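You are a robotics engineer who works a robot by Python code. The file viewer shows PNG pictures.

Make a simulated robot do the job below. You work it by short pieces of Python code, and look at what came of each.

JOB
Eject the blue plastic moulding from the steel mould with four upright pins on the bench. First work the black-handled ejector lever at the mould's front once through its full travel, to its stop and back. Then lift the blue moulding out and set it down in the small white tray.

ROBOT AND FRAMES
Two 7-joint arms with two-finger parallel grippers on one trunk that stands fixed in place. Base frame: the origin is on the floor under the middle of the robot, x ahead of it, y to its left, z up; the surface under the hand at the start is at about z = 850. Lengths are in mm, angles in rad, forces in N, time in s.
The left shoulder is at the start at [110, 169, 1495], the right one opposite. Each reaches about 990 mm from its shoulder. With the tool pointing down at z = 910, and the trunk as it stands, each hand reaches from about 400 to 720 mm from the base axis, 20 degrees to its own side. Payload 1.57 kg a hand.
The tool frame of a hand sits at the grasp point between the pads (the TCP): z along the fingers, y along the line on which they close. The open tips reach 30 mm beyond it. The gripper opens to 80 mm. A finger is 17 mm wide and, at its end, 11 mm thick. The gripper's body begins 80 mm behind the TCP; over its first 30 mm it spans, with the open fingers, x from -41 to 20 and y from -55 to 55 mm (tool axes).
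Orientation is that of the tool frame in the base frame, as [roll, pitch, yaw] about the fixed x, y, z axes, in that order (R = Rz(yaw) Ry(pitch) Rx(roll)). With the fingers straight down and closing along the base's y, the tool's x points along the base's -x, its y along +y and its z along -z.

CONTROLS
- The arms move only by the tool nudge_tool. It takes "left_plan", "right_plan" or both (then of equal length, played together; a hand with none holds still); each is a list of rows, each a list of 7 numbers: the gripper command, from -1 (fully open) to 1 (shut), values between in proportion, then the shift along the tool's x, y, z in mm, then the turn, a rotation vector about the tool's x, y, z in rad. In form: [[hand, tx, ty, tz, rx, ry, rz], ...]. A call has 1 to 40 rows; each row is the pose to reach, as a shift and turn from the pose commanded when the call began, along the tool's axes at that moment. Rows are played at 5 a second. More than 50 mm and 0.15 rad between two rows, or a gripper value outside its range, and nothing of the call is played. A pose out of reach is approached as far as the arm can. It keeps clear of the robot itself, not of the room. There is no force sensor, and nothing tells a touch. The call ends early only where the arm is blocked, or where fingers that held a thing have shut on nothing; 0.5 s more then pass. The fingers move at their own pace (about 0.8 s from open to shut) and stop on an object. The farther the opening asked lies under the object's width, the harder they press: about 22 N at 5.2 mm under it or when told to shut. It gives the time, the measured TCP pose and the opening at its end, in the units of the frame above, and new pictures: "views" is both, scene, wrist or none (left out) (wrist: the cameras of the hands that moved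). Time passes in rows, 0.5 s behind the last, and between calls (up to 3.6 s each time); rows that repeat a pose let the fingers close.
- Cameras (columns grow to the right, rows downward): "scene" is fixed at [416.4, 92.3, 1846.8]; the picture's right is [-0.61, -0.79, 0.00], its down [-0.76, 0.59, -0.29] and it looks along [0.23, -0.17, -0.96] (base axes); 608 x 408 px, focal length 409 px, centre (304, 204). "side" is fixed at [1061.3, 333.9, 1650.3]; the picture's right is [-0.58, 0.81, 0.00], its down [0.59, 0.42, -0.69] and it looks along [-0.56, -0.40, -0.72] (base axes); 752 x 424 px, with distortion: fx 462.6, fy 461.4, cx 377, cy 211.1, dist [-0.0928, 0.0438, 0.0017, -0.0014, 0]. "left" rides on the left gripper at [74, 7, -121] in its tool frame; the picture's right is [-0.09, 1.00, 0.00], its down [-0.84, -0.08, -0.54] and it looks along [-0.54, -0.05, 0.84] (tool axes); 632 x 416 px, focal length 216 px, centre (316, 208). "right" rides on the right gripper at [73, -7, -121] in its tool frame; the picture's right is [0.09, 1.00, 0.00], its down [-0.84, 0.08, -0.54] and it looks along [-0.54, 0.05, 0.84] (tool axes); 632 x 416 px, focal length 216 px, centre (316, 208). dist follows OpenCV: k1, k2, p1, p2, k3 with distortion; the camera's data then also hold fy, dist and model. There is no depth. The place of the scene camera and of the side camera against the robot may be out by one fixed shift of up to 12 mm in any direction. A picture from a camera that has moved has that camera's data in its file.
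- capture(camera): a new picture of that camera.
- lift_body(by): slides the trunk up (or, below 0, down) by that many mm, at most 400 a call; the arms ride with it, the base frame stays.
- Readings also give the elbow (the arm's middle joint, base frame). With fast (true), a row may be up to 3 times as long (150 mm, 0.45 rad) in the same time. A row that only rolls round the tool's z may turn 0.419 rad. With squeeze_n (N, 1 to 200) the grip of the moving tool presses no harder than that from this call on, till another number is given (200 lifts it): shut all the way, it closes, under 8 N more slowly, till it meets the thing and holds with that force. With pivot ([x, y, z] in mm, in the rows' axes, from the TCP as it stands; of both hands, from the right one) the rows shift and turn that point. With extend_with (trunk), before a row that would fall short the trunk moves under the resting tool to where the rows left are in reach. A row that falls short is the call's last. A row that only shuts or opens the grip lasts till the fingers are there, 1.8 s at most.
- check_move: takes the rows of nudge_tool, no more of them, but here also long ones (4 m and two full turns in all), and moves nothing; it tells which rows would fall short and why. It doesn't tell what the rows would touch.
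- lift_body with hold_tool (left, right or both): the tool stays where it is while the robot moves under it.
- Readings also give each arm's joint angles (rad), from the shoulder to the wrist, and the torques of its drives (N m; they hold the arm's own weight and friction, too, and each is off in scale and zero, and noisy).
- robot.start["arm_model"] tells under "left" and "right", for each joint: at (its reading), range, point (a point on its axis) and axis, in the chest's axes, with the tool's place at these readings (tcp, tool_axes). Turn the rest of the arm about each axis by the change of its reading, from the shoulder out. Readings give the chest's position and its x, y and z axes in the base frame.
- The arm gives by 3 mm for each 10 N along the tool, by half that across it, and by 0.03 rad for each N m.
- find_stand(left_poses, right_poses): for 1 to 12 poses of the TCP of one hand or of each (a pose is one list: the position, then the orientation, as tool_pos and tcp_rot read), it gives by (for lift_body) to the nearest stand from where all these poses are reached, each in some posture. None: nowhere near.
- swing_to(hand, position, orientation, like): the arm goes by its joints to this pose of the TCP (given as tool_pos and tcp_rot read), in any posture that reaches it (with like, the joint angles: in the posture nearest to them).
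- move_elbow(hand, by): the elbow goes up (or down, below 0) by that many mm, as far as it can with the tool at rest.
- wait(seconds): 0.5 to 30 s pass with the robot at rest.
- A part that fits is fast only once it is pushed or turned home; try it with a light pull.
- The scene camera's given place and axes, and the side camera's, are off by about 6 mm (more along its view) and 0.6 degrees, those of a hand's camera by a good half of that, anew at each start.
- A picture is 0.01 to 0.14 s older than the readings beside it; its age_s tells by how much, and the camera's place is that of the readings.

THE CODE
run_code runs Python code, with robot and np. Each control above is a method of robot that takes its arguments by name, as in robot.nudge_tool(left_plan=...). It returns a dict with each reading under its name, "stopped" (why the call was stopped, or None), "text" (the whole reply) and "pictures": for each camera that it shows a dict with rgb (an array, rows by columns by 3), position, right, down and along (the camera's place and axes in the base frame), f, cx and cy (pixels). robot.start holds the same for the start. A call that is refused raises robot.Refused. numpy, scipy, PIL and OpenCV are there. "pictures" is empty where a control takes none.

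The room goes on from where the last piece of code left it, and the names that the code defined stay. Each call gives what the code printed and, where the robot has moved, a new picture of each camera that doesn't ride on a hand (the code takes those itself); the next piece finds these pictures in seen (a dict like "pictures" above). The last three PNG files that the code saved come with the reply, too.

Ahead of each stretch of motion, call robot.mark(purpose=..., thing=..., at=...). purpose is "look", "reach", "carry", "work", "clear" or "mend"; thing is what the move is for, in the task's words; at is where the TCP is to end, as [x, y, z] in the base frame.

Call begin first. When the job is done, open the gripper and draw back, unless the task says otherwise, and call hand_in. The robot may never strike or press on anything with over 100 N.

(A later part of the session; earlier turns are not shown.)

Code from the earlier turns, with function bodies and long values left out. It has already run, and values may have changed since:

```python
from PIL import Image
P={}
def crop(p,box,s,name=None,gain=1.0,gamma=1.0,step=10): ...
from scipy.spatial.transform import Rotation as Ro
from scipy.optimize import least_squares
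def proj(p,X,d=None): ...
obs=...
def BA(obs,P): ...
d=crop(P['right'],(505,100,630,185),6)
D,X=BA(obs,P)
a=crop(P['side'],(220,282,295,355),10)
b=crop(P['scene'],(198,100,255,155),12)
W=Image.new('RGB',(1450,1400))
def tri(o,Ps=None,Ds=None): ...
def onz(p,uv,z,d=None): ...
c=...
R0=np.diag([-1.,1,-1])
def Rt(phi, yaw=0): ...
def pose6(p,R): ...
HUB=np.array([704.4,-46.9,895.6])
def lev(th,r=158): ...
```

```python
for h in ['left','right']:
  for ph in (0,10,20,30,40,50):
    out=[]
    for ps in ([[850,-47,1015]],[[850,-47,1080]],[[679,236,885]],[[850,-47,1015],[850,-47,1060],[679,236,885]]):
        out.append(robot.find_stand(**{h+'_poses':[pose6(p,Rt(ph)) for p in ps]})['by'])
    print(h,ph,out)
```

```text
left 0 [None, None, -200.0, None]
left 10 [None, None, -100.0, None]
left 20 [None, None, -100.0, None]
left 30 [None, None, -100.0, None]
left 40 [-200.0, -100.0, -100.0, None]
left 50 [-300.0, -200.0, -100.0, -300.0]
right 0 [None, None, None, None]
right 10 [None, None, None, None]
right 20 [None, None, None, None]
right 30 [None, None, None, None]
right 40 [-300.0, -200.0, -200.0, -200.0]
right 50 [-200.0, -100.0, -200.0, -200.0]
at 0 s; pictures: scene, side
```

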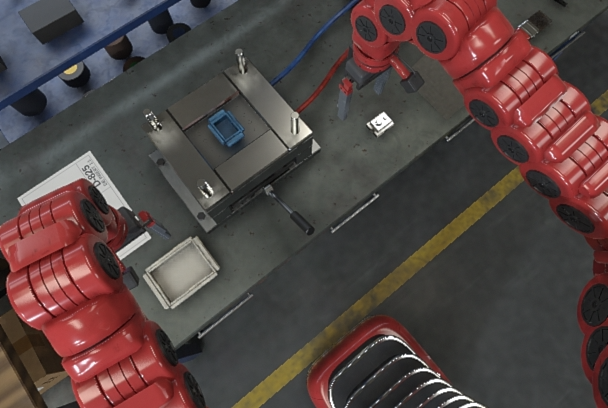

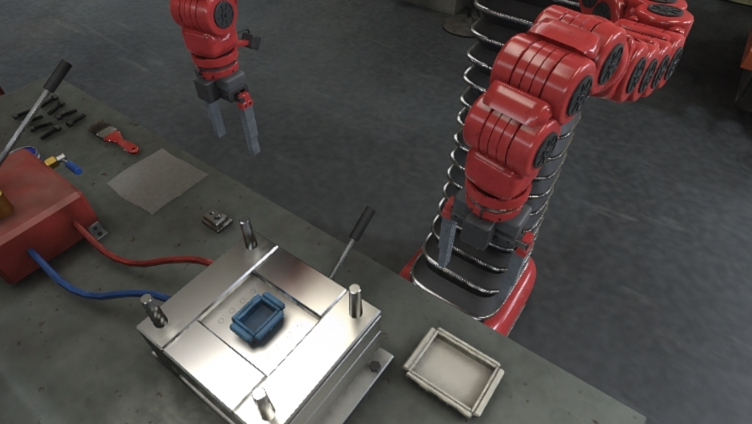

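```python
AM=robot.start['arm_model']; CH=np.array(robot.start['chest position']); CA=np.array(robot.start['chest axes']).T
def fk(h,q,dz=0,pts=False):
    m=AM[h]; R=np.eye(3); t=np.zeros(3); J=[]
    for i in range(7):
        a=np.array(m['axis'][i]);p=np.array(m['point'][i])
        J.append(CA@(R@p+t)+CH+[0,0,dz])
        Ri=Ro.from_rotvec(a*(q[i]-m['at'][i])).as_matrix()
        t=t+R@(p-Ri@p); R=R@Ri
    pos=CA@(R@np.array(m['tcp'])+t)+CH+[0,0,dz]; Rr=CA@R@np.array(m['tool_axes']).T
    return (pos,Rr,np.array(J)) if pts else (pos,Rr)
print(fk('left',AM['left']['at']))
def ik(h,p,R,dz=0,q0=None):
    rg=np.array(AM[h]['range']); q0=np.clip(AM[h]['at'] if q0 is None else q0,rg[:,0]+1e-3,rg[:,1]-1e-3)
    def res(q):
        a,b=fk(h,q,dz); return np.r_[a-p,200*Ro.from_matrix(b@R.T).as_rotvec(),0.5*(q-q0)]
    s=least_squares(res,q0,bounds=(rg[:,0],rg[:,1]),max_nfev=60)
    return s.x,np.linalg.norm(s.fun[:6])
for h in ['left','right']:
  for ph in (10,20,30,35,40,45,50):
    print(h,ph,[round(ik(h,np.array([850,-47,1015.]),Rt(ph),dz)[1]) for dz in (0,-100,-150,-200,-250,-300,-400)])
CMD={h:(np.array(robot.start[h+'_tool_pos']),R0.copy()) for h in ('left','right')}
def rows(h,path):
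    p0,Rc=CMD[h]
    return [[float(g)]+list(map(float,Rc.T@(np.array(p)-p0)))+list(map(float,Ro.from_matrix(Rc.T@R).as_rotvec())) for g,p,R in path]
for h in ['left','right']:
  for ph in (0,20,30,40):
    print(h,ph,robot.check_move(**{h+'_plan':rows(h,[(-1,[750,-47+(60 if h=='left' else 0),1120],Rt(ph)),(-1,[845,-47,1015],Rt(ph))])})['text'])
```

```text
(array([ 673.79,  219.22, 1168.04]), array([[-1., -0.,  0.],
       [-0.,  1., -0.],
       [-0., -0., -1.]]))
left 10 [97, 87, 87, 90, 95, 104, 128]
left 20 [77, 65, 64, 67, 72, 80, 103]
left 30 [58, 44, 42, 44, 49, 57, 80]
left 35 [50, 34, 32, 33, 38, 45, 68]
left 40 [43, 25, 22, 23, 27, 34, 57]
left 45 [37, 17, 13, 13, 17, 23, 45]
left 50 [32, 9, 5, 4, 7, 13, 34]
right 10 [75, 65, 65, 68, 73, 82, 106]
right 20 [53, 41, 41, 43, 49, 57, 81]
right 30 [33, 19, 17, 19, 24, 32, 56]
right 35 [24, 8, 6, 8, 13, 20, 44]
right 40 [15, 0, 0, 0, 1, 8, 32]
right 45 [8, 0, 0, 0, 0, 0, 20]
right 50 [2, 0, 0, 0, 0, 0, 8]
left 0 left hand would fall short: row 1, 2 (row 1: the arm can't take that pose from this posture; short by 77.0 mm and 0.0 rad; no clear posture reaches the last pose from here; with extend_with the robot looks for a place from which the rows are in reach)
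left 20 left hand would fall short: row 2 (row 2: the arm can't take that pose from this posture; short by 93.0 mm and 0.0 rad; no clear posture reaches the last pose from here; it does with the tool turned by [0.0, -0.524, 0.0] rad about the base axes; with extend_with the robot looks for a place from which the rows are in reach)
left 30 left hand would fall short: row 2 (row 2: the arm can't take that pose from this posture; short by 49.0 mm and 0.0 rad; no clear posture reaches the last pose from here; it does with the tool turned by [0.0, -0.524, 0.0] rad about the base axes; with extend_with the robot looks for a place from which the rows are in reach)
left 40 left hand would fall short: row 2 (row 2: the arm can't take that pose from this posture; short by 17.0 mm and 0.0 rad; the last pose is in reach with the trunk moved by -100.0 mm; with extend_with the robot looks for a place from which the rows are in reach)
right 0 right hand would fall short: row 1, 2 (row 1: the arm can't take that pose from this posture; short by 58.0 mm and 0.0 rad; no clear posture reaches the last pose from here; with extend_with the robot looks for a place from which the rows are in reach)
right 20 right hand would fall short: row 2 (row 2: the arm can't take that pose from this posture; short by 64.0 mm and 0.0 rad; no clear posture reaches the last pose from here; it does with the tool turned by [0.0, -0.262, 0.0] rad about the base axes; with extend_with the robot looks for a place from which the rows are in reach)
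right 30 right hand would fall short: row 2 (row 2: the arm can't take that pose from this posture; short by 20.0 mm and 0.0 rad; the last pose is in reach with the trunk moved by -100.0 mm; with extend_with the robot looks for a place from which the rows are in reach)
right 40 every row is in reach
at 0 s; pictures: scene, side
```

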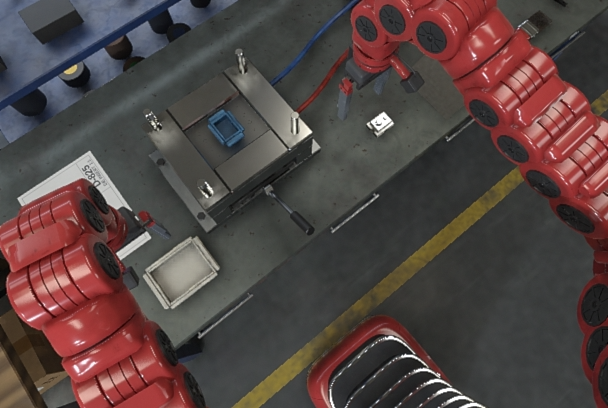

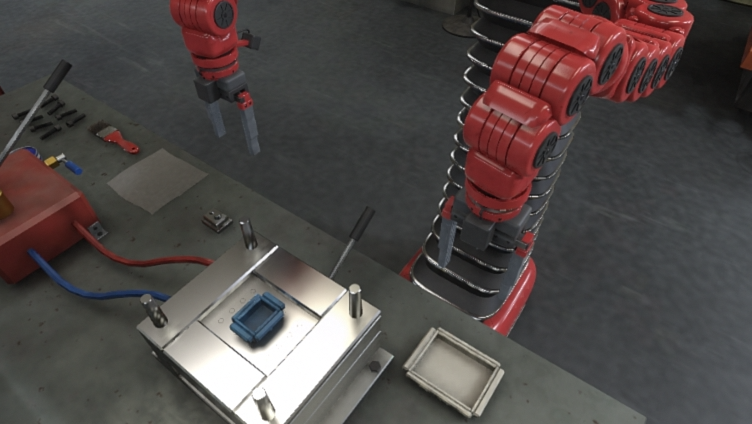

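```python
import re
r=robot.check_move(left_plan=rows('left',[(-1,[700,0,1160],Rt(40)),(-1,[900,-47,1160],Rt(40))]));print({k:v for k,v in r.items()})
for h in ['left','right']:
 for ph in (35,40,45,50):
  o=[]
  for dz in (0,80,120,160,200):
    lo,hi=790,920
    while hi-lo>4:
        x=(lo+hi)/2
        t=robot.check_move(**{h+'_plan':rows(h,[(-1,[700,-20 if h=='left' else -70,1060+dz],Rt(ph)),(-1,[x,-47,1011+dz],Rt(ph))])})['text']
        if 'every row' in t: lo=x
        else: hi=x
    o.append(round(lo))
  print(h,ph,o)
```

```text
{'stopped': None, 'text': 'left hand would fall short: row 1, 2 (row 1: joint 3, 6 at its end (1 is at the shoulder); short by 155.0 mm and 0.489 rad; no clear posture reaches the last pose from here; it does with the tool turned by [0.0, -0.524, 0.0] rad about the base axes; with extend_with the robot looks for a place from which the rows are in reach)', 'left hand would fall short': 'row 1, 2 (row 1: joint 3, 6 at its end (1 is at the shoulder); short by 155.0 mm and 0.489 rad; no clear posture reaches the last pose from here; it does with the tool turned by [0.0, -0.524, 0.0] rad about the base axes; with extend_with the robot looks for a place from which the rows are in reach)', 'pictures': {}}
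left 35 [816, 833, 790, 790, 790]
left 40 [829, 790, 790, 790, 790]
left 45 [839, 790, 790, 790, 790]
left 50 [849, 790, 790, 790, 790]
right 35 [790, 790, 790, 790, 790]
right 40 [790, 790, 790, 790, 790]
right 45 [790, 790, 790, 790, 790]
right 50 [790, 790, 790, 790, 790]
at 0 s; pictures: scene, side
```

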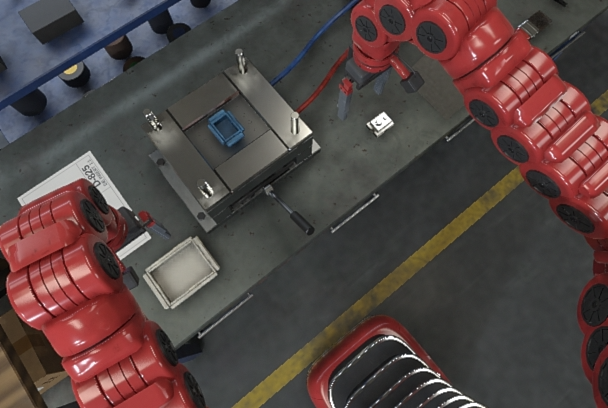

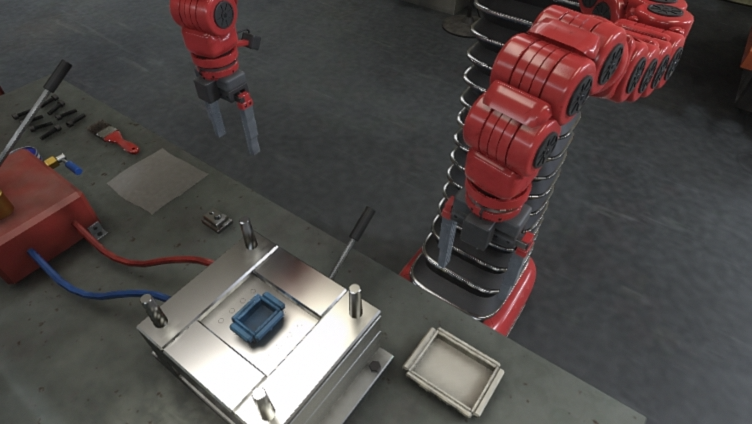

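```python
def full(dz,ph=45,t0=0):
    def L(th): R=Rt(t0+32-th); return (lev(th)-R[:,2]*12,R)
    W=[(L(32)[0]+[0,0,70],L(32)[1]),L(32),L(20),L(8),L(-6),L(8),L(20),L(32),(L(32)[0]+[10,0,50],Rt(10)),([680,-47,1065],Rt(30)),([790,-47,1060],Rt(ph)),([839,-47,1011],Rt(ph)),([839,-47,1045],Rt(ph)),([760,-47,1065],Rt(ph)),([650,0,1060],Rt(ph)),([640,150,1020],Rt(ph)),([668,236,960],Rt(ph)),([668,236,885],Rt(ph))]
    return [(-1,np.array(p,float)+[0,0,dz],R) for p,R in W]
for dz in (0,50,80,110,150):
    for ph in (40,45):
        print(dz,ph,robot.check_move(left_plan=rows('left',full(dz,ph)))['text'])
q=None
for g,p,R in full(0):
    q,e=ik('left',p,R,-100,q); print(p,q,round(e,1),fk('left',q,-100,True)[2][3])
```

```text
0 40 left hand would fall short: row 1, 2, 3, 4, 5, 6, 7, 8, 9, 10, 12 (row 1: joint 3, 6 at its end (1 is at the shoulder); short by 201.0 mm and 0.0 rad; another posture of the arm reaches the last pose; with extend_with the robot looks for a place from which the rows are in reach)
0 45 left hand would fall short: row 1, 2, 3, 4, 5, 6, 7, 8, 9, 10, 11 (row 1: joint 3, 6 at its end (1 is at the shoulder); short by 201.0 mm and 0.0 rad; another posture of the arm reaches the last pose; with extend_with the robot looks for a place from which the rows are in reach)
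50 40 left hand would fall short: row 1, 2, 3, 4, 5, 6, 7, 8, 9, 10, 11, 15, 16, 17, 18 (row 1: joint 3, 6 at its end (1 is at the shoulder); short by 186.0 mm and 0.0 rad; another posture of the arm reaches the last pose; with extend_with the robot looks for a place from which the rows are in reach)
50 45 left hand would fall short: row 1, 2, 3, 4, 5, 6, 7, 8, 9, 10, 11 (row 1: joint 3, 6 at its end (1 is at the shoulder); short by 186.0 mm and 0.0 rad; another posture of the arm reaches the last pose; with extend_with the robot looks for a place from which the rows are in reach)
80 40 left hand would fall short: row 1, 2, 3, 4, 5, 6, 7, 8, 9, 10, 11 (row 1: joint 3, 6 at its end (1 is at the shoulder); short by 179.0 mm and 0.0 rad; another posture of the arm reaches the last pose; with extend_with the robot looks for a place from which the rows are in reach)
80 45 left hand would fall short: row 1, 2, 3, 4, 5, 6, 7, 8, 9, 10, 11 (row 1: joint 3, 6 at its end (1 is at the shoulder); short by 179.0 mm and 0.0 rad; another posture of the arm reaches the last pose; with extend_with the robot looks for a place from which the rows are in reach)
110 40 left hand would fall short: row 1, 2, 3, 4, 5, 6, 7, 8, 9, 10, 11 (row 1: joint 3, 6 at its end (1 is at the shoulder); short by 172.0 mm and 0.0 rad; another posture of the arm reaches the last pose; with extend_with the robot looks for a place from which the rows are in reach)
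110 45 left hand would fall short: row 1, 2, 3, 4, 5, 6, 7, 8, 9, 10, 11 (row 1: joint 3, 6 at its end (1 is at the shoulder); short by 172.0 mm and 0.0 rad; another posture of the arm reaches the last pose; with extend_with the robot looks for a place from which the rows are in reach)
150 40 left hand would fall short: row 1, 2, 3, 4, 5, 6, 7, 8, 9, 10, 11 (row 1: joint 3, 6 at its end (1 is at the shoulder); short by 161.0 mm and 0.0 rad; another posture of the arm reaches the last pose; with extend_with the robot looks for a place from which the rows are in reach)
150 45 left hand would fall short: row 1, 2, 3, 4, 5, 6, 7, 8, 9, 10, 11 (row 1: joint 3, 6 at its end (1 is at the shoulder); short by 161.0 mm and 0.0 rad; another posture of the arm reaches the last pose; with extend_with the robot looks for a place from which the rows are in reach)
[ 570.41  -46.9  1061.33] [ 0.54  0.63 -0.63  0.04  0.3  -0.61  0.79] 0.0 [ 438.63   84.95 1323.57]
[570.41 -46.9  991.33] [ 0.45  0.57 -0.61 -0.01  0.14 -0.52  0.76] 0.0 [ 448.15   69.35 1298.6 ]
[553.43 -46.9  961.38] [ 0.34  0.63 -0.63 -0.14  0.16 -0.33  0.85] 0.0 [ 414.67   21.08 1324.94]
[543.06 -46.9  928.55] [ 0.07  0.58 -0.63 -0.26 -0.52 -0.16  1.65] 0.0 [ 377.23  -52.64 1300.39]
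[539.88 -46.9  888.54] [-0.02  0.47 -0.63 -0.3  -1.27 -0.26  2.45] 35.7 [ 367.59  -77.13 1243.36]
[543.06 -46.9  928.55] [ 0.    0.57 -0.61 -0.3  -0.77 -0.13  1.93] 0.0 [ 370.76  -67.98 1296.14]
[553.43 -46.9  961.38] [-0.12  0.62 -0.3  -0.24  0.03 -0.23  0.69] 0.0 [ 443.41  -24.88 1351.12]
[570.41 -46.9  991.33] [-0.07  0.62 -0.25 -0.16  0.14 -0.39  0.49] 0.0 [ 464.66    9.99 1356.47]
[ 580.41  -46.9  1041.33] [-1.11  0.65  0.48 -0.07 -0.33 -0.45  0.2 ] 0.0 [ 381.54  -18.83 1353.47]
[ 680.  -47. 1065.] [-1.05  0.6   0.45 -0.02 -0.27 -0.38  0.16] 0.0 [ 397.6   -28.44 1328.82]
[ 790.  -47. 1060.] [-0.78  0.5   0.3   0.09 -0.11 -0.37  0.21] 0.0 [ 450.55  -24.39 1248.4 ]
[ 839.  -47. 1011.] [-0.24  0.44 -0.09  0.15 -0.34 -0.39  0.4 ] 8.8 [ 493.14    7.2  1187.33]
[ 839.  -47. 1045.] [-0.24  0.46 -0.09  0.15 -0.33 -0.41  0.39] 5.8 [ 495.41    6.69 1209.26]
[ 760.  -47. 1065.] [-0.57  0.59  0.1  -0.1  -0.47 -0.22  0.62] 0.0 [ 455.66  -28.47 1332.82]
[ 650.    0. 1060.] [-1.21  0.65  0.53 -0.24 -1.61 -0.12  1.52] 0.1 [ 364.66  -28.13 1347.49]
[ 640.  150. 1020.] [-0.97  0.63  0.63 -0.23 -1.4  -0.01  0.99] 0.0 [ 399.61   78.76 1327.15]
[668. 236. 960.] [-0.64  0.49  0.49 -0.2  -1.35  0.1   1.17] 0.0 [ 461.15  107.3  1243.87]
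[668. 236. 885.] [-0.61  0.38  0.42 -0.15 -1.17  0.13  1.26] 0.0 [ 462.66   94.47 1155.69]
at 0 s; pictures: scene, side
```

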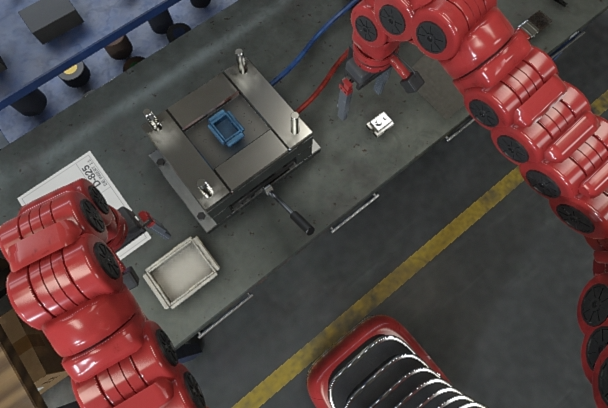

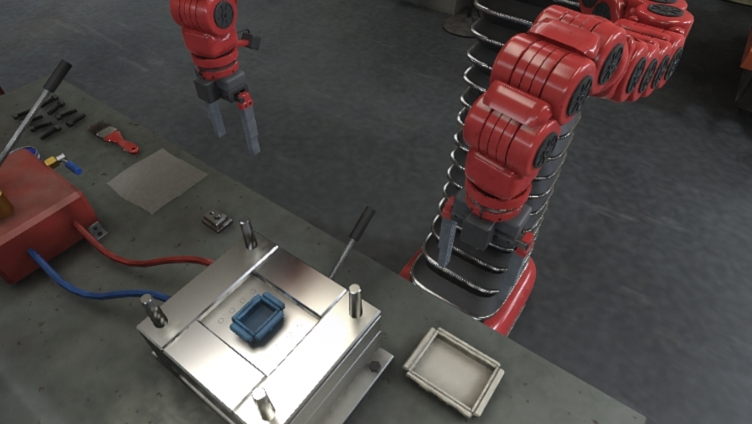

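```python
def chk(h,W):
    t=robot.check_move(**{h+'_plan':rows(h,[(-1,p,R) for p,R in W])})['text']; return t[:230]
def line(a,b,n,Ra=R0,Rb=R0):
    rv=Ro.from_matrix(Rb@Ra.T).as_rotvec()
    return [(np.array(a)+(np.array(b)-np.array(a))*k/n,Ro.from_rotvec(rv*k/n).as_matrix()@Ra) for k in range(1,n+1)]
for h in ('left','right'):
    s=CMD[h][0]
    for tgt in ([570,-47,1060],[570,-47,990],[620,-47,1100]):
        print(h,tgt,chk(h,line(s,tgt,20)))
    print(h,'full',robot.check_move(**{h+'_plan':rows(h,full(0,40))})['text'])
    print(h,'full',robot.check_move(**{h+'_plan':rows(h,full(100,40))})['text'])
s=CMD['left'][0]
print(chk('left',line(s,[600,219,1060],8)+line([600,219,1060],[570,-47,1060],12)))
```

```text
left [570, -47, 1060] left hand would fall short: row 7, 8, 9, 10, 11, 12, 13, 14, 15, 16, 17, 18, 19, 20 (row 7: joint 3, 6 at its end (1 is at the shoulder); short by 4.0 mm and 0.0 rad; the last pose is in reach with the trunk moved by 50.0 mm; with
left [570, -47, 990] left hand would fall short: row 7, 8, 9, 10, 11, 12, 13, 14, 15, 16, 17, 18, 19, 20 (row 7: joint 3, 6 at its end (1 is at the shoulder); short by 6.0 mm and 0.0 rad; another posture of the arm reaches the last pose; with extend_w
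left [620, -47, 1100] every row is in reach
left full left hand would fall short: row 1, 2, 3, 4, 5, 6, 7, 8, 9, 10, 12 (row 1: joint 3, 6 at its end (1 is at the shoulder); short by 201.0 mm and 0.0 rad; another posture of the arm reaches the last pose; with extend_with the robot looks for a place from which the rows are in reach)
left full left hand would fall short: row 1, 2, 3, 4, 5, 6, 7, 8, 9, 10, 11 (row 1: joint 3, 6 at its end (1 is at the shoulder); short by 174.0 mm and 0.0 rad; another posture of the arm reaches the last pose; with extend_with the robot looks for a place from which the rows are in reach)
right [570, -47, 1060] right hand would fall short: row 5, 6, 7, 8, 9, 10, 11, 12, 13, 14, 15, 16, 17, 18, 19, 20 (row 5: joint 3, 6 at its end (1 is at the shoulder); short by 4.0 mm and 0.0 rad; no clear posture reaches the last pose from here; it doe
right [570, -47, 990] right hand would fall short: row 5, 6, 7, 8, 9, 10, 11, 12, 13, 14, 15, 16, 17, 18, 19, 20 (row 5: joint 3, 6 at its end (1 is at the shoulder); short by 8.0 mm and 0.0 rad; another posture of the arm reaches the last pose; with e
right [620, -47, 1100] right hand would fall short: row 10, 11, 12, 13, 14, 15, 16, 17, 18, 19, 20 (row 10: joint 3, 6 at its end (1 is at the shoulder); short by 9.0 mm and 0.0 rad; the last pose is in reach with the trunk moved by 50.0 mm; with extend
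right full right hand would fall short: row 1, 2, 3, 4, 5, 6, 7, 8, 9, 10, 11, 18 (row 1: joint 3, 6 at its end (1 is at the shoulder); short by 198.0 mm and 0.0 rad; the last pose is in reach with the trunk moved by -50.0 mm; with extend_with the robot looks for a place from which the rows are in reach)
right full right hand would fall short: row 1, 2, 3, 4, 5, 6, 7, 8, 9, 10, 11 (row 1: joint 3, 6 at its end (1 is at the shoulder); short by 173.0 mm and 0.0 rad; another posture of the arm reaches the last pose; with extend_with the robot looks for a place from which the rows are in reach)
left hand would fall short: row 4, 5, 6, 7, 8, 9, 10, 11, 12, 13, 14, 15, 16, 17, 18, 19, 20 (row 4: joint 3, 6 at its end (1 is at the shoulder); short by 4.0 mm and 0.0 rad; the last pose is in reach with the trunk moved by 50.0
at 0 s; pictures: scene, side
```

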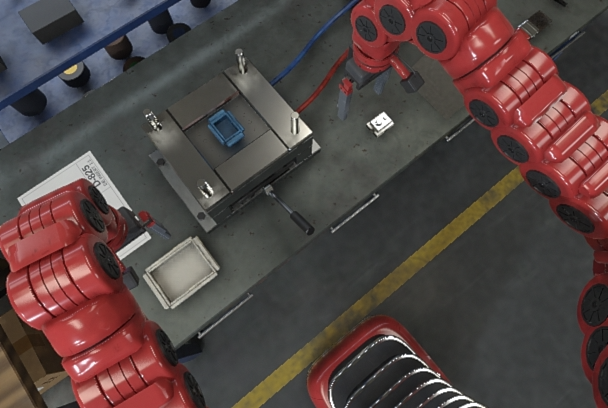

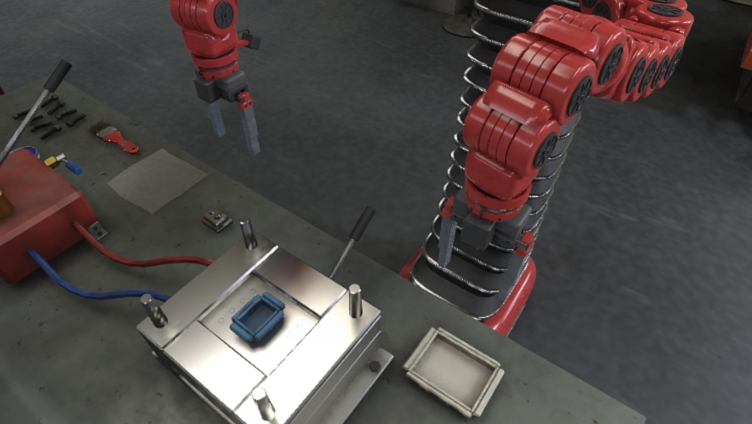

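```python
def bez(pts,n,ph0,ph1,ease=False):
    pts=[np.array(p,float) for p in pts]; out=[]
    from math import comb
    m=len(pts)-1
    T=np.linspace(0,1,400); C=sum(comb(m,i)*((1-T)**(m-i)*T**i)[:,None]*pts[i] for i in range(m+1))
    S=np.r_[0,np.cumsum(np.linalg.norm(np.diff(C,axis=0),axis=1))]; S/=S[-1]
    for k in range(1,n+1):
        u=k/n
        if ease: u=0.35*u+0.65*(3*u*u-2*u**3)
        out.append((np.array([np.interp(u,S,C[:,j]) for j in range(3)]),Rt(ph0+(ph1-ph0)*u)))
    return out
def Lv(th,t0,k=1,off=12,r=158): R=Rt(t0+k*(32-th)); return (lev(th,r)-R[:,2]*off,R)
for h in ('left','right'):
  s=CMD[h][0]
  for dz in (0,80):
   for t0 in (-15,-8,0):
    for mid in ([650,-47,1120],[677,s[1]*.3,1080]):
        g=Lv(32,t0)[0]; Z=np.array([0,0,dz])
        W=bez([s,mid+Z,g+[10,0,110]+Z,g+Z],16,0,t0)+[(Lv(th,t0)[0]+Z,Lv(th,t0)[1]) for th in (24,16,8,0,-8,0,8,16,24,32)]
        print(h,dz,t0,mid,chk(h,W))
```

```text
left 0 -15 [650, -47, 1120] left hand would fall short: row 18, 19, 20, 21, 22, 23 (row 18: joint 2, 3 at its end (1 is at the shoulder); short by 4.0 mm and 0.017 rad; another posture of the arm reaches the last pose; with extend_with the robot looks for a 
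left 0 -15 [677, np.float64(65.85), 1080] left hand would fall short: row 18, 19, 20, 21, 22, 23 (row 18: joint 2, 3 at its end (1 is at the shoulder); short by 4.0 mm and 0.017 rad; another posture of the arm reaches the last pose; with extend_with the robot looks for a 
left 0 -8 [650, -47, 1120] left hand would fall short: row 17, 18, 19, 20, 21, 22, 23, 24, 25 (row 17: joint 2, 3 at its end (1 is at the shoulder); short by 4.0 mm and 0.035 rad; another posture of the arm reaches the last pose; with extend_with the robot 
left 0 -8 [677, np.float64(65.85), 1080] left hand would fall short: row 17, 18, 19, 20, 21, 22, 23, 24, 25 (row 17: joint 2, 3 at its end (1 is at the shoulder); short by 4.0 mm and 0.035 rad; another posture of the arm reaches the last pose; with extend_with the robot 
left 0 0 [650, -47, 1120] left hand would fall short: row 12, 13, 14, 15, 16, 17, 18, 19, 20, 21, 22, 23, 24, 25 (row 12: joint 3, 6 at its end (1 is at the shoulder); short by 3.0 mm and 0.0 rad; another posture of the arm reaches the last pose; with exte
left 0 0 [677, np.float64(65.85), 1080] left hand would fall short: row 11, 12, 13, 14, 15 (row 11: joint 3, 6 at its end (1 is at the shoulder); short by 4.0 mm and 0.0 rad; another posture of the arm reaches the last pose; with extend_with the robot looks for a place 
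left 80 -15 [650, -47, 1120] left hand would fall short: row 18, 19, 20, 21, 22, 23, 24 (row 18: joint 2, 3 at its end (1 is at the shoulder); short by 23.0 mm and 0.14 rad; another posture of the arm reaches the last pose; with extend_with the robot looks fo
left 80 -15 [677, np.float64(65.85), 1080] left hand would fall short: row 18, 19, 20, 21, 22, 23, 24 (row 18: joint 2, 3 at its end (1 is at the shoulder); short by 23.0 mm and 0.14 rad; another posture of the arm reaches the last pose; with extend_with the robot looks fo
left 80 -8 [650, -47, 1120] left hand would fall short: row 17, 18, 19, 20, 21, 22, 23, 24, 25 (row 17: joint 2, 3 at its end (1 is at the shoulder); short by 19.0 mm and 0.122 rad; another posture of the arm reaches the last pose; with extend_with the robot
left 80 -8 [677, np.float64(65.85), 1080] left hand would fall short: row 17, 18, 19, 20, 21, 22, 23, 24, 25 (row 17: joint 2, 3 at its end (1 is at the shoulder); short by 19.0 mm and 0.122 rad; another posture of the arm reaches the last pose; with extend_with the robot
left 80 0 [650, -47, 1120] left hand would fall short: row 13, 14, 15, 16, 17, 18, 19, 20, 21, 22, 23, 24, 25, 26 (row 13: joint 3, 6 at its end (1 is at the shoulder); short by 22.0 mm and 0.0 rad; the last pose is in reach with the trunk moved by 50.0 mm;
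left 80 0 [677, np.float64(65.85), 1080] left hand would fall short: row 11, 12, 13, 14, 15, 16, 17, 18, 19, 20, 21, 22, 23, 24, 25, 26 (row 11: joint 3, 6 at its end (1 is at the shoulder); short by 7.0 mm and 0.0 rad; the last pose is in reach with the trunk moved by 5
right 0 -15 [650, -47, 1120] right hand would fall short: row 17, 18, 19, 20, 21, 22, 23, 24, 25 (row 17: joint 2, 3 at its end (1 is at the shoulder); short by 6.0 mm and 0.035 rad; another posture of the arm reaches the last pose; with extend_with the robot
right 0 -15 [677, np.float64(-78.96), 1080] right hand would fall short: row 17, 18, 19, 20, 21, 22, 23, 24, 25 (row 17: joint 2, 3 at its end (1 is at the shoulder); short by 6.0 mm and 0.035 rad; another posture of the arm reaches the last pose; with extend_with the robot
right 0 -8 [650, -47, 1120] right hand would fall short: row 11, 12, 13, 14, 15, 16, 17, 18, 19, 20, 21, 22, 23, 24, 25, 26 (row 11: joint 3, 6 at its end (1 is at the shoulder); short by 19.0 mm and 0.0 rad; another posture of the arm reaches the last pose;
right 0 -8 [677, np.float64(-78.96), 1080] right hand would fall short: row 12, 13, 14, 15, 17, 18, 19, 20, 21, 22, 23, 24, 25 (row 12: joint 2, 3 at its end (1 is at the shoulder); short by 11.0 mm and 0.0 rad; another posture of the arm reaches the last pose; with extend
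right 0 0 [650, -47, 1120] right hand would fall short: row 7, 8, 9, 10, 11, 12, 13, 14, 15, 16, 17, 18, 19, 20, 21, 22, 23, 24, 25, 26 (row 7: joint 3, 6 at its end (1 is at the shoulder); short by 9.0 mm and 0.0 rad; another posture of the arm reaches the
right 0 0 [677, np.float64(-78.96), 1080] right hand would fall short: row 9, 10, 11, 12, 13, 14, 15, 16, 17, 18, 19, 20, 21, 22, 23, 24, 25, 26 (row 9: joint 3, 6 at its end (1 is at the shoulder); short by 15.0 mm and 0.0 rad; another posture of the arm reaches the last
right 80 -15 [650, -47, 1120] right hand would fall short: row 17, 18, 19, 20, 21, 22, 23, 24, 25 (row 17: joint 2, 3 at its end (1 is at the shoulder); short by 19.0 mm and 0.122 rad; another posture of the arm reaches the last pose; with extend_with the robo
right 80 -15 [677, np.float64(-78.96), 1080] right hand would fall short: row 17, 18, 19, 20, 21, 22, 23, 24, 25 (row 17: joint 2, 3 at its end (1 is at the shoulder); short by 19.0 mm and 0.122 rad; another posture of the arm reaches the last pose; with extend_with the robo
right 80 -8 [650, -47, 1120] right hand would fall short: row 12, 13, 14, 15, 16, 17, 18, 19, 20, 21, 22, 23, 24, 25, 26 (row 12: joint 3, 6 at its end (1 is at the shoulder); short by 20.0 mm and 0.0 rad; no clear posture reaches the last pose from here; it 
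right 80 -8 [677, np.float64(-78.96), 1080] right hand would fall short: row 12, 13, 14, 15, 16, 17, 18, 19, 20, 21, 22, 23, 24, 25, 26 (row 12: joint 3, 6 at its end (1 is at the shoulder); short by 14.0 mm and 0.0 rad; no clear posture reaches the last pose from here; it 
right 80 0 [650, -47, 1120] right hand would fall short: row 9, 10, 11, 12, 13, 14, 15, 16, 17, 18, 19, 20, 21, 22, 23, 24, 25, 26 (row 9: joint 3, 6 at its end (1 is at the shoulder); short by 18.0 mm and 0.0 rad; no clear posture reaches the last pose from
right 80 0 [677, np.float64(-78.96), 1080] right hand would fall short: row 9, 10, 11, 12, 13, 14, 15, 16, 17, 18, 19, 20, 21, 22, 23, 24, 25, 26 (row 9: joint 3, 6 at its end (1 is at the shoulder); short by 6.0 mm and 0.0 rad; no clear posture reaches the last pose from
at 0 s; pictures: scene, side
```

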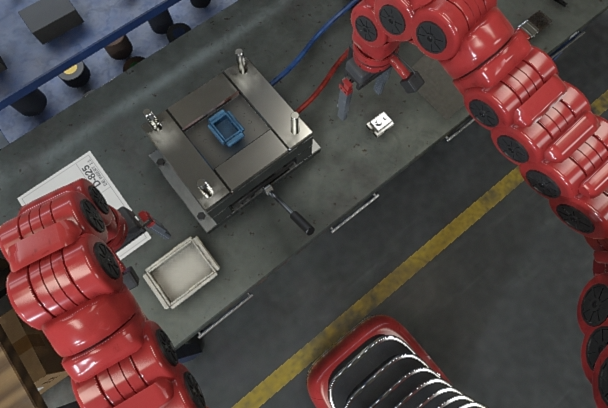

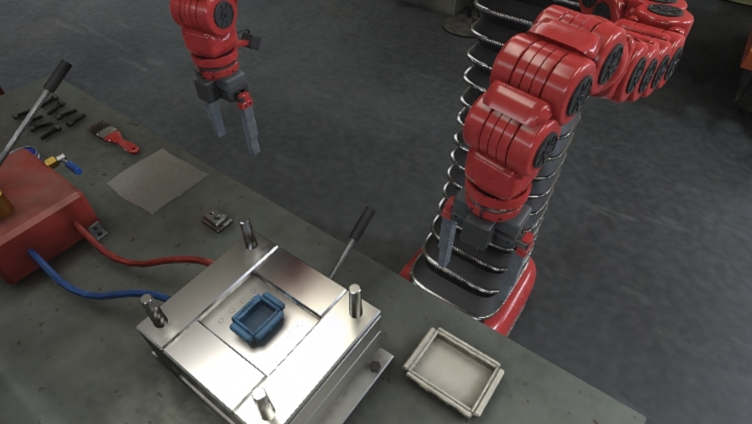

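```python
for h in ('left','right'):
  s=CMD[h][0]
  for dz in (0,50,100):
   for t0 in (-32,-26,-20):
        g,Rg=Lv(32,t0); Z=np.array([0,0,dz])
        W=bez([s,np.array([655,-47,1120])+Z,g-Rg[:,2]*110+Z,g+Z],16,0,t0)+[(Lv(th,t0)[0]+Z,Lv(th,t0)[1]) for th in (24,16,8,0,-8,0,8,16,24,32)]
        print(h,dz,t0,chk(h,W))
```

```text
left 0 -32 left hand would fall short: row 8, 9, 10, 11, 12, 13, 14, 15, 16, 26 (row 8: joint 6 at its end (1 is at the shoulder); short by 22.0 mm and 0.035 rad; no clear posture reaches the last pose from here; it does with the tool turned
left 0 -26 left hand would fall short: row 10, 11, 12, 13, 14, 15, 16, 21, 26 (row 10: joint 6 at its end (1 is at the shoulder); short by 23.0 mm and 0.035 rad; the last pose is in reach with the trunk moved by -100.0 mm; with extend_with t
left 0 -20 left hand would fall short: row 20, 21, 22 (row 20: joint 2, 3 at its end (1 is at the shoulder); short by 22.0 mm and 0.14 rad; another posture of the arm reaches the last pose; with extend_with the robot looks for a place from w
left 50 -32 left hand would fall short: row 7, 8, 9, 10, 11, 12, 13, 14, 15, 16, 20, 21, 22, 26 (row 7: joint 6 at its end (1 is at the shoulder); short by 4.0 mm and 0.0 rad; no clear posture reaches the last pose from here; it does with the
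left 50 -26 left hand would fall short: row 9, 10, 11, 12, 13, 14, 15, 16, 19, 20, 21, 22, 23, 26 (row 9: joint 6 at its end (1 is at the shoulder); short by 4.0 mm and 0.0 rad; the last pose is in reach with the trunk moved by -50.0 mm; with
left 50 -20 left hand would fall short: row 18, 19, 20, 21, 22, 23, 24 (row 18: joint 2, 3 at its end (1 is at the shoulder); short by 6.0 mm and 0.035 rad; another posture of the arm reaches the last pose; with extend_with the robot looks fo
left 100 -32 left hand would fall short: row 7, 8, 9, 10, 11, 12, 13, 14, 15, 16, 19, 20, 21, 22, 26 (row 7: joint 6 at its end (1 is at the shoulder); short by 14.0 mm and 0.017 rad; no clear posture reaches the last pose from here; it does w
left 100 -26 left hand would fall short: row 9, 10, 11, 12, 13, 14, 19, 20, 21, 22, 23 (row 9: joint 2, 6 at its end (1 is at the shoulder); short by 21.0 mm and 0.017 rad; another posture of the arm reaches the last pose; with extend_with the
left 100 -20 left hand would fall short: row 18, 19, 20, 21, 22, 23, 24 (row 18: joint 2, 3 at its end (1 is at the shoulder); short by 13.0 mm and 0.087 rad; another posture of the arm reaches the last pose; with extend_with the robot looks f
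right 0 -32 right hand would fall short: row 10, 11, 12, 13, 14, 15, 16, 20, 21, 22, 26 (row 10: joint 6 at its end (1 is at the shoulder); short by 7.0 mm and 0.017 rad; no clear posture reaches the last pose from here; it does with the tool
right 0 -26 right hand would fall short: row 19, 20, 21, 22, 23 (row 19: joint 2, 3 at its end (1 is at the shoulder); short by 11.0 mm and 0.07 rad; another posture of the arm reaches the last pose; with extend_with the robot looks for a pla
right 0 -20 right hand would fall short: row 18, 19, 20, 21, 22, 23, 24 (row 18: joint 2, 3 at its end (1 is at the shoulder); short by 10.0 mm and 0.07 rad; another posture of the arm reaches the last pose; with extend_with the robot looks f
right 50 -32 right hand would fall short: row 10, 11, 12, 13, 14, 15, 16, 19, 20, 21, 22, 23, 26 (row 10: joint 6 at its end (1 is at the shoulder); short by 5.0 mm and 0.017 rad; no clear posture reaches the last pose from here; it does with 
right 50 -26 right hand would fall short: row 18, 19, 20, 21, 22, 23, 24 (row 18: joint 2, 3 at its end (1 is at the shoulder); short by 7.0 mm and 0.052 rad; another posture of the arm reaches the last pose; with extend_with the robot looks f
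right 50 -20 right hand would fall short: row 18, 19, 20, 21, 22, 23, 24 (row 18: joint 2, 3 at its end (1 is at the shoulder); short by 23.0 mm and 0.14 rad; another posture of the arm reaches the last pose; with extend_with the robot looks f
right 100 -32 right hand would fall short: row 9, 10, 11, 12, 13, 14, 15, 19, 20, 21, 22, 23 (row 9: joint 2, 6 at its end (1 is at the shoulder); short by 14.0 mm and 0.017 rad; no clear posture reaches the last pose from here; it does with th
right 100 -26 right hand would fall short: row 18, 19, 20, 21, 22, 23, 24 (row 18: joint 2, 3 at its end (1 is at the shoulder); short by 15.0 mm and 0.105 rad; another posture of the arm reaches the last pose; with extend_with the robot looks 
right 100 -20 right hand would fall short: row 17, 18, 19, 20, 21, 22, 23, 24, 25 (row 17: joint 2, 3 at its end (1 is at the shoulder); short by 7.0 mm and 0.052 rad; another posture of the arm reaches the last pose; with extend_with the robot
at 0 s; pictures: scene, side
```

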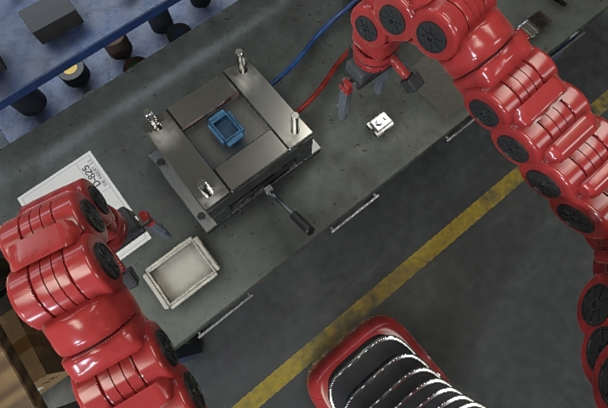

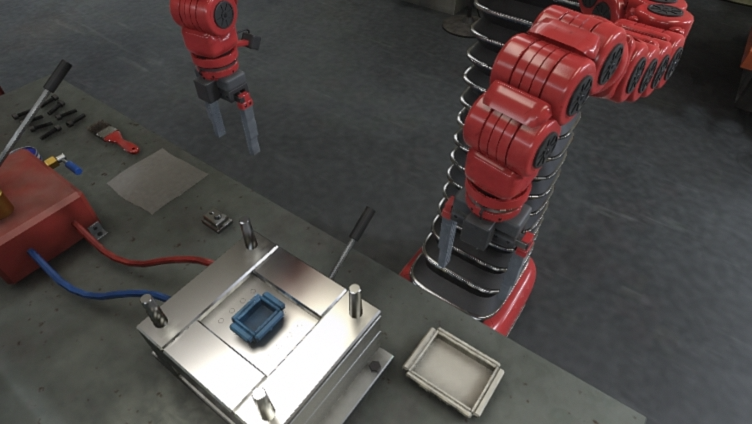

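```python
for h in ('left',):
  s=CMD[h][0]
  for dz in (0,50,100):
   for t0,k in ((-22,.7),(-20,.7),(-20,.5),(-15,.5),(-15,.3),(-10,.3),(-10,0),(-5,0)):
        g,Rg=Lv(32,t0); Z=np.array([0,0,dz])
        W=bez([s,np.array([655,-47,1120])+Z,g-Rg[:,2]*110+Z,g+Z],16,0,t0)+[(Lv(th,t0,k)[0]+Z,Lv(th,t0,k)[1]) for th in (24,16,8,0,-4,-8,0,8,16,24,32)]
        print(h,dz,t0,k,chk(h,W))
```

```text
left 0 -22 0.7 every row is in reach
left 0 -20 0.7 every row is in reach
left 0 -20 0.5 every row is in reach
left 0 -15 0.5 every row is in reach
left 0 -15 0.3 every row is in reach
left 0 -10 0.3 every row is in reach
left 0 -10 0 every row is in reach
left 0 -5 0 every row is in reach
left 50 -22 0.7 left hand would fall short: row 20, 21, 22, 23 (row 20: joint 2, 3 at its end (1 is at the shoulder); short by 15.0 mm and 0.07 rad; another posture of the arm reaches the last pose; with extend_with the robot looks for a place fr
left 50 -20 0.7 left hand would fall short: row 19, 20, 21, 22, 23, 24 (row 19: joint 2, 3 at its end (1 is at the shoulder); short by 5.0 mm and 0.035 rad; another posture of the arm reaches the last pose; with extend_with the robot looks for a 
left 50 -20 0.5 every row is in reach
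left 50 -15 0.5 left hand would fall short: row 19, 20, 21, 22, 23, 24 (row 19: joint 2, 3 at its end (1 is at the shoulder); short by 11.0 mm and 0.035 rad; another posture of the arm reaches the last pose; with extend_with the robot looks for a
left 50 -15 0.3 every row is in reach
left 50 -10 0.3 left hand would fall short: row 19, 20, 23, 24 (row 19: joint 2, 3 at its end (1 is at the shoulder); short by 22.0 mm and 0.052 rad; another posture of the arm reaches the last pose; with extend_with the robot looks for a place f
left 50 -10 0 every row is in reach
left 50 -5 0 left hand would fall short: row 17, 18 (row 17: joint 2, 3 at its end (1 is at the shoulder); short by 12.0 mm and 0.0 rad; another posture of the arm reaches the last pose; with extend_with the robot looks for a place from which 
left 100 -22 0.7 left hand would fall short: row 19, 20, 21, 22, 23, 24 (row 19: joint 2, 3 at its end (1 is at the shoulder); short by 14.0 mm and 0.07 rad; another posture of the arm reaches the last pose; with extend_with the robot looks for a 
left 100 -20 0.7 left hand would fall short: row 19, 20, 21, 22, 23, 24 (row 19: joint 2, 3 at its end (1 is at the shoulder); short by 22.0 mm and 0.105 rad; another posture of the arm reaches the last pose; with extend_with the robot looks for a
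left 100 -20 0.5 left hand would fall short: row 19, 20, 21, 22, 23 (row 19: joint 2, 3 at its end (1 is at the shoulder); short by 4.0 mm and 0.017 rad; another posture of the arm reaches the last pose; with extend_with the robot looks for a plac
left 100 -15 0.5 left hand would fall short: row 18, 19, 20, 21, 22, 23, 24, 25 (row 18: joint 2, 3 at its end (1 is at the shoulder); short by 10.0 mm and 0.035 rad; another posture of the arm reaches the last pose; with extend_with the robot loo
left 100 -15 0.3 left hand would fall short: row 19, 20, 21, 22, 23, 24 (row 19: joint 2, 3 at its end (1 is at the shoulder); short by 8.0 mm and 0.017 rad; another posture of the arm reaches the last pose; with extend_with the robot looks for a 
left 100 -10 0.3 left hand would fall short: row 17, 18, 19, 20, 21, 22, 23, 24, 25 (row 17: joint 2, 3 at its end (1 is at the shoulder); short by 6.0 mm and 0.017 rad; another posture of the arm reaches the last pose; with extend_with the robot 
left 100 -10 0 every row is in reach
left 100 -5 0 left hand would fall short: row 15, 16, 17, 18, 19, 20, 21, 22, 23, 24, 25, 26, 27 (row 15: joint 3, 6 at its end (1 is at the shoulder); short by 10.0 mm and 0.0 rad; the last pose is in reach with the trunk moved by 50.0 mm; wit
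at 0 s; pictures: scene, side
```

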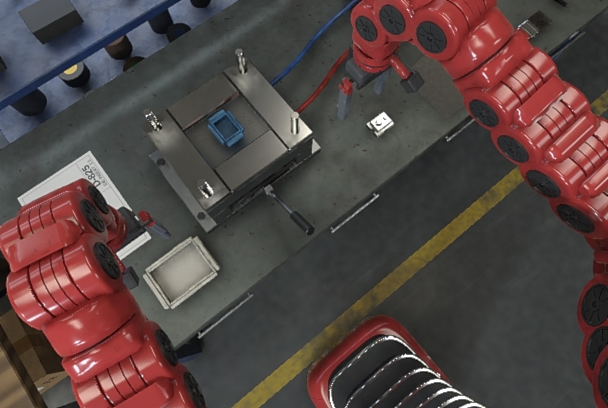

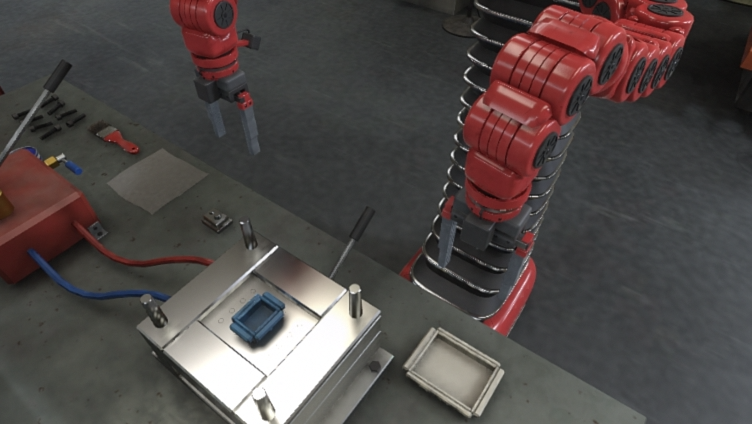

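```python
s=CMD['left'][0];t0,k=-20,.7
g,Rg=Lv(32,t0)
A=bez([s,np.array([655,-47,1120]),g-Rg[:,2]*110,g],8,0,t0)+[Lv(th,t0,k) for th in (16,-4,16,32)]
for dz in (0,50,100):
  for ph in (42,46):
    Z=np.array([0,0,dz]);G=np.array([839,-47,1011.])+Z
    W=A+bez([g,g-Rg[:,2]*110+Z,G-Rt(ph)[:,2]*130,G],12,t0,ph)+[(G+[0,0,30],Rt(ph))]+bez([G+[0,0,30],G+[-60,0,110],np.array([668,236,1150])+Z,np.array([668,236,885])+Z],12,ph,ph)
    print(dz,ph,chk('left',W))
```

```text
0 42 left hand would fall short: row 24 (row 24: the arm can't take that pose from this posture; short by 15.0 mm and 0.052 rad; another posture of the arm reaches the last pose; with extend_with the robot looks for a place from which 
0 46 every row is in reach
50 42 every row is in reach
50 46 every row is in reach
100 42 every row is in reach
100 46 every row is in reach
at 0 s; pictures: scene, side
```

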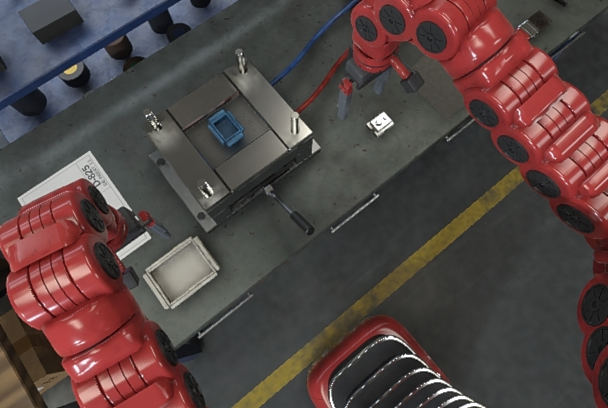

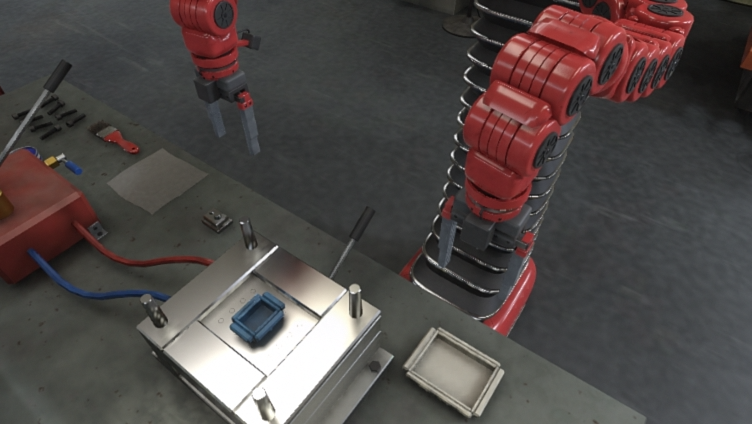

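```python
LOG=[]
def go(path,h='left',**kw):
    global LAST
    r=robot.nudge_tool(**{h+'_plan':rows(h,path)},views='wrist',**kw)
    CMD[h]=(np.array(path[-1][1],float),path[-1][2].copy()); LAST=r; LOG.append(r)
    Rm=Ro.from_euler('xyz',r[h+'_tcp_rot']).as_matrix()
    print(r['text']); print('stopped',r['stopped'],'err',np.array(r[h+'_tool_pos'])-CMD[h][0],np.degrees(Ro.from_matrix(Rm@CMD[h][1].T).as_rotvec()))
    return r
pre=g-Rg[:,2]*50
W=bez([s,np.array([660,10,1130]),g-Rg[:,2]*115,pre],14,0,t0,ease=True)
print(chk('left',W+[(g,Rg)]+[Lv(th,t0,k) for th in (24,16,8,0,-8,8,32)]))
path=[(-1+0.7*(i+1)/14,p,R) for i,(p,R) in enumerate(W)]
if 'every row' in chk('left',W):
    robot.mark(purpose='reach',thing='black-handled ejector lever',at=g.tolist())
    r=go(path)
    P['l1']=r['pictures']['left']; crop(P['l1'],(0,0,632,416),2,'a.png',gamma=.7,step=20)
```

```text
every row is in reach
t: 4.2
left_tool_pos: [589.3, -46.5, 1038.2]
left_tcp_rot: [-3.141, -0.353, -3.141]
left_gripper_width: 52.1
left_joint angles: [-0.197, 0.572, -0.112, -0.082, 0.173, -0.567, 0.41]
left_joint torques: [-0.54, 14.56, 0.21, 2.36, 0.49, -0.44, 0.2]
left_elbow: [512.6, 28.7, 1356.0]
right_tool_pos: [662.1, -264.4, 1165.5]
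right_tcp_rot: [-3.141, -0.003, 3.14]
right_gripper_width: 80.1
right_joint angles: [0.979, 0.595, -0.525, 0.061, 0.201, -0.639, 0.133]
right_joint torques: [-0.26, 7.22, 1.61, 5.09, 0.0, -0.07, 0.02]
right_elbow: [463.5, -290.4, 1409.9]
left joints allow a turn about the tool's z of: [3.491, -2.618]
trunk travel left (down, up): [-809.0, 81.0]
chest position: [4.8, -1.2, 1408.5]
chest axes: [[1.0, 0.0, -0.0034], [0.0, 1.0, 0.001], [0.0034, -0.001, 1.0]]
stopped None err [-2.31  0.4   0.61] [-0.03  0.23  0.05]
at 4 s; pictures: scene, side, a.png
```

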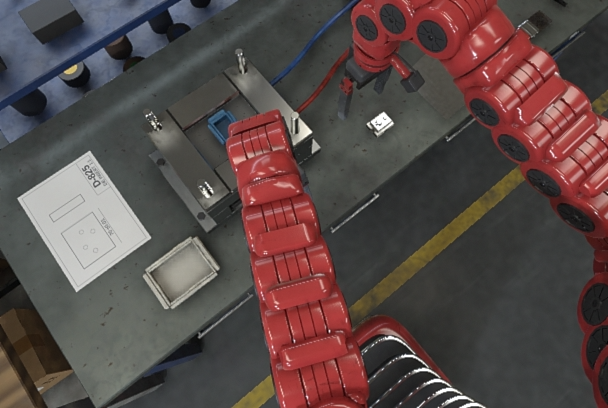

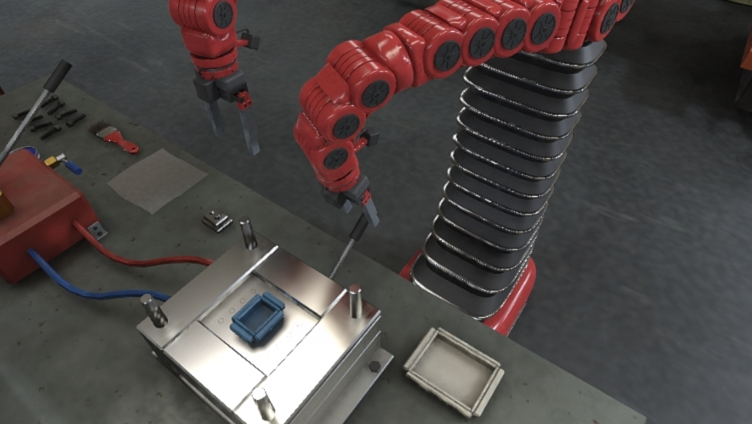

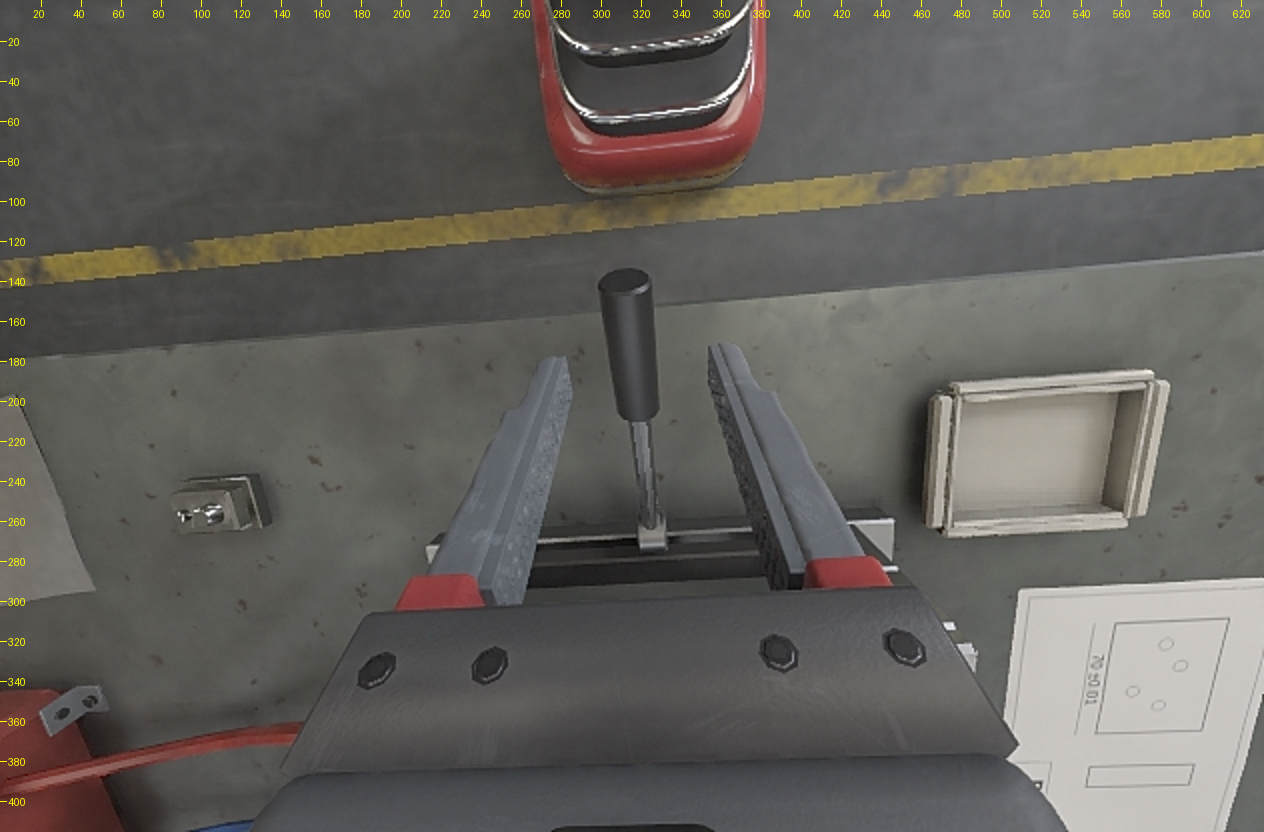

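```python
r=robot.capture(camera='left');P['l1']=r['pictures']['left'];print(r['text'])
im=crop(P['l1'],(270,120,370,290),7,'a.png',gamma=.7)
for n in ['tip','hb','hub','tFR','tFL','tBL','tBR','baseFL']: print(n,proj(P['l1'],X[n]),proj(P['l1'],X[n],D['left']))
crop(P['l1'],(420,175,595,290),6,'b.png',gamma=.8)
```

```text
taken
tip [311.95 134.64] [311.34 137.97]
hb [318.19 198.21] [317.87 201.02]
hub [325.2  261.52] [325.16 263.88]
tFR [475.04 193.  ] [475.76 195.35]
tFL [570.98 186.28] [572.56 188.72]
tBL [558.88 251.89] [560.52 254.62]
tBR [469.64 257.71] [470.42 260.26]
baseFL [443.53 254.34] [444.12 256.81]
at 4 s; pictures: a.png, b.png
```

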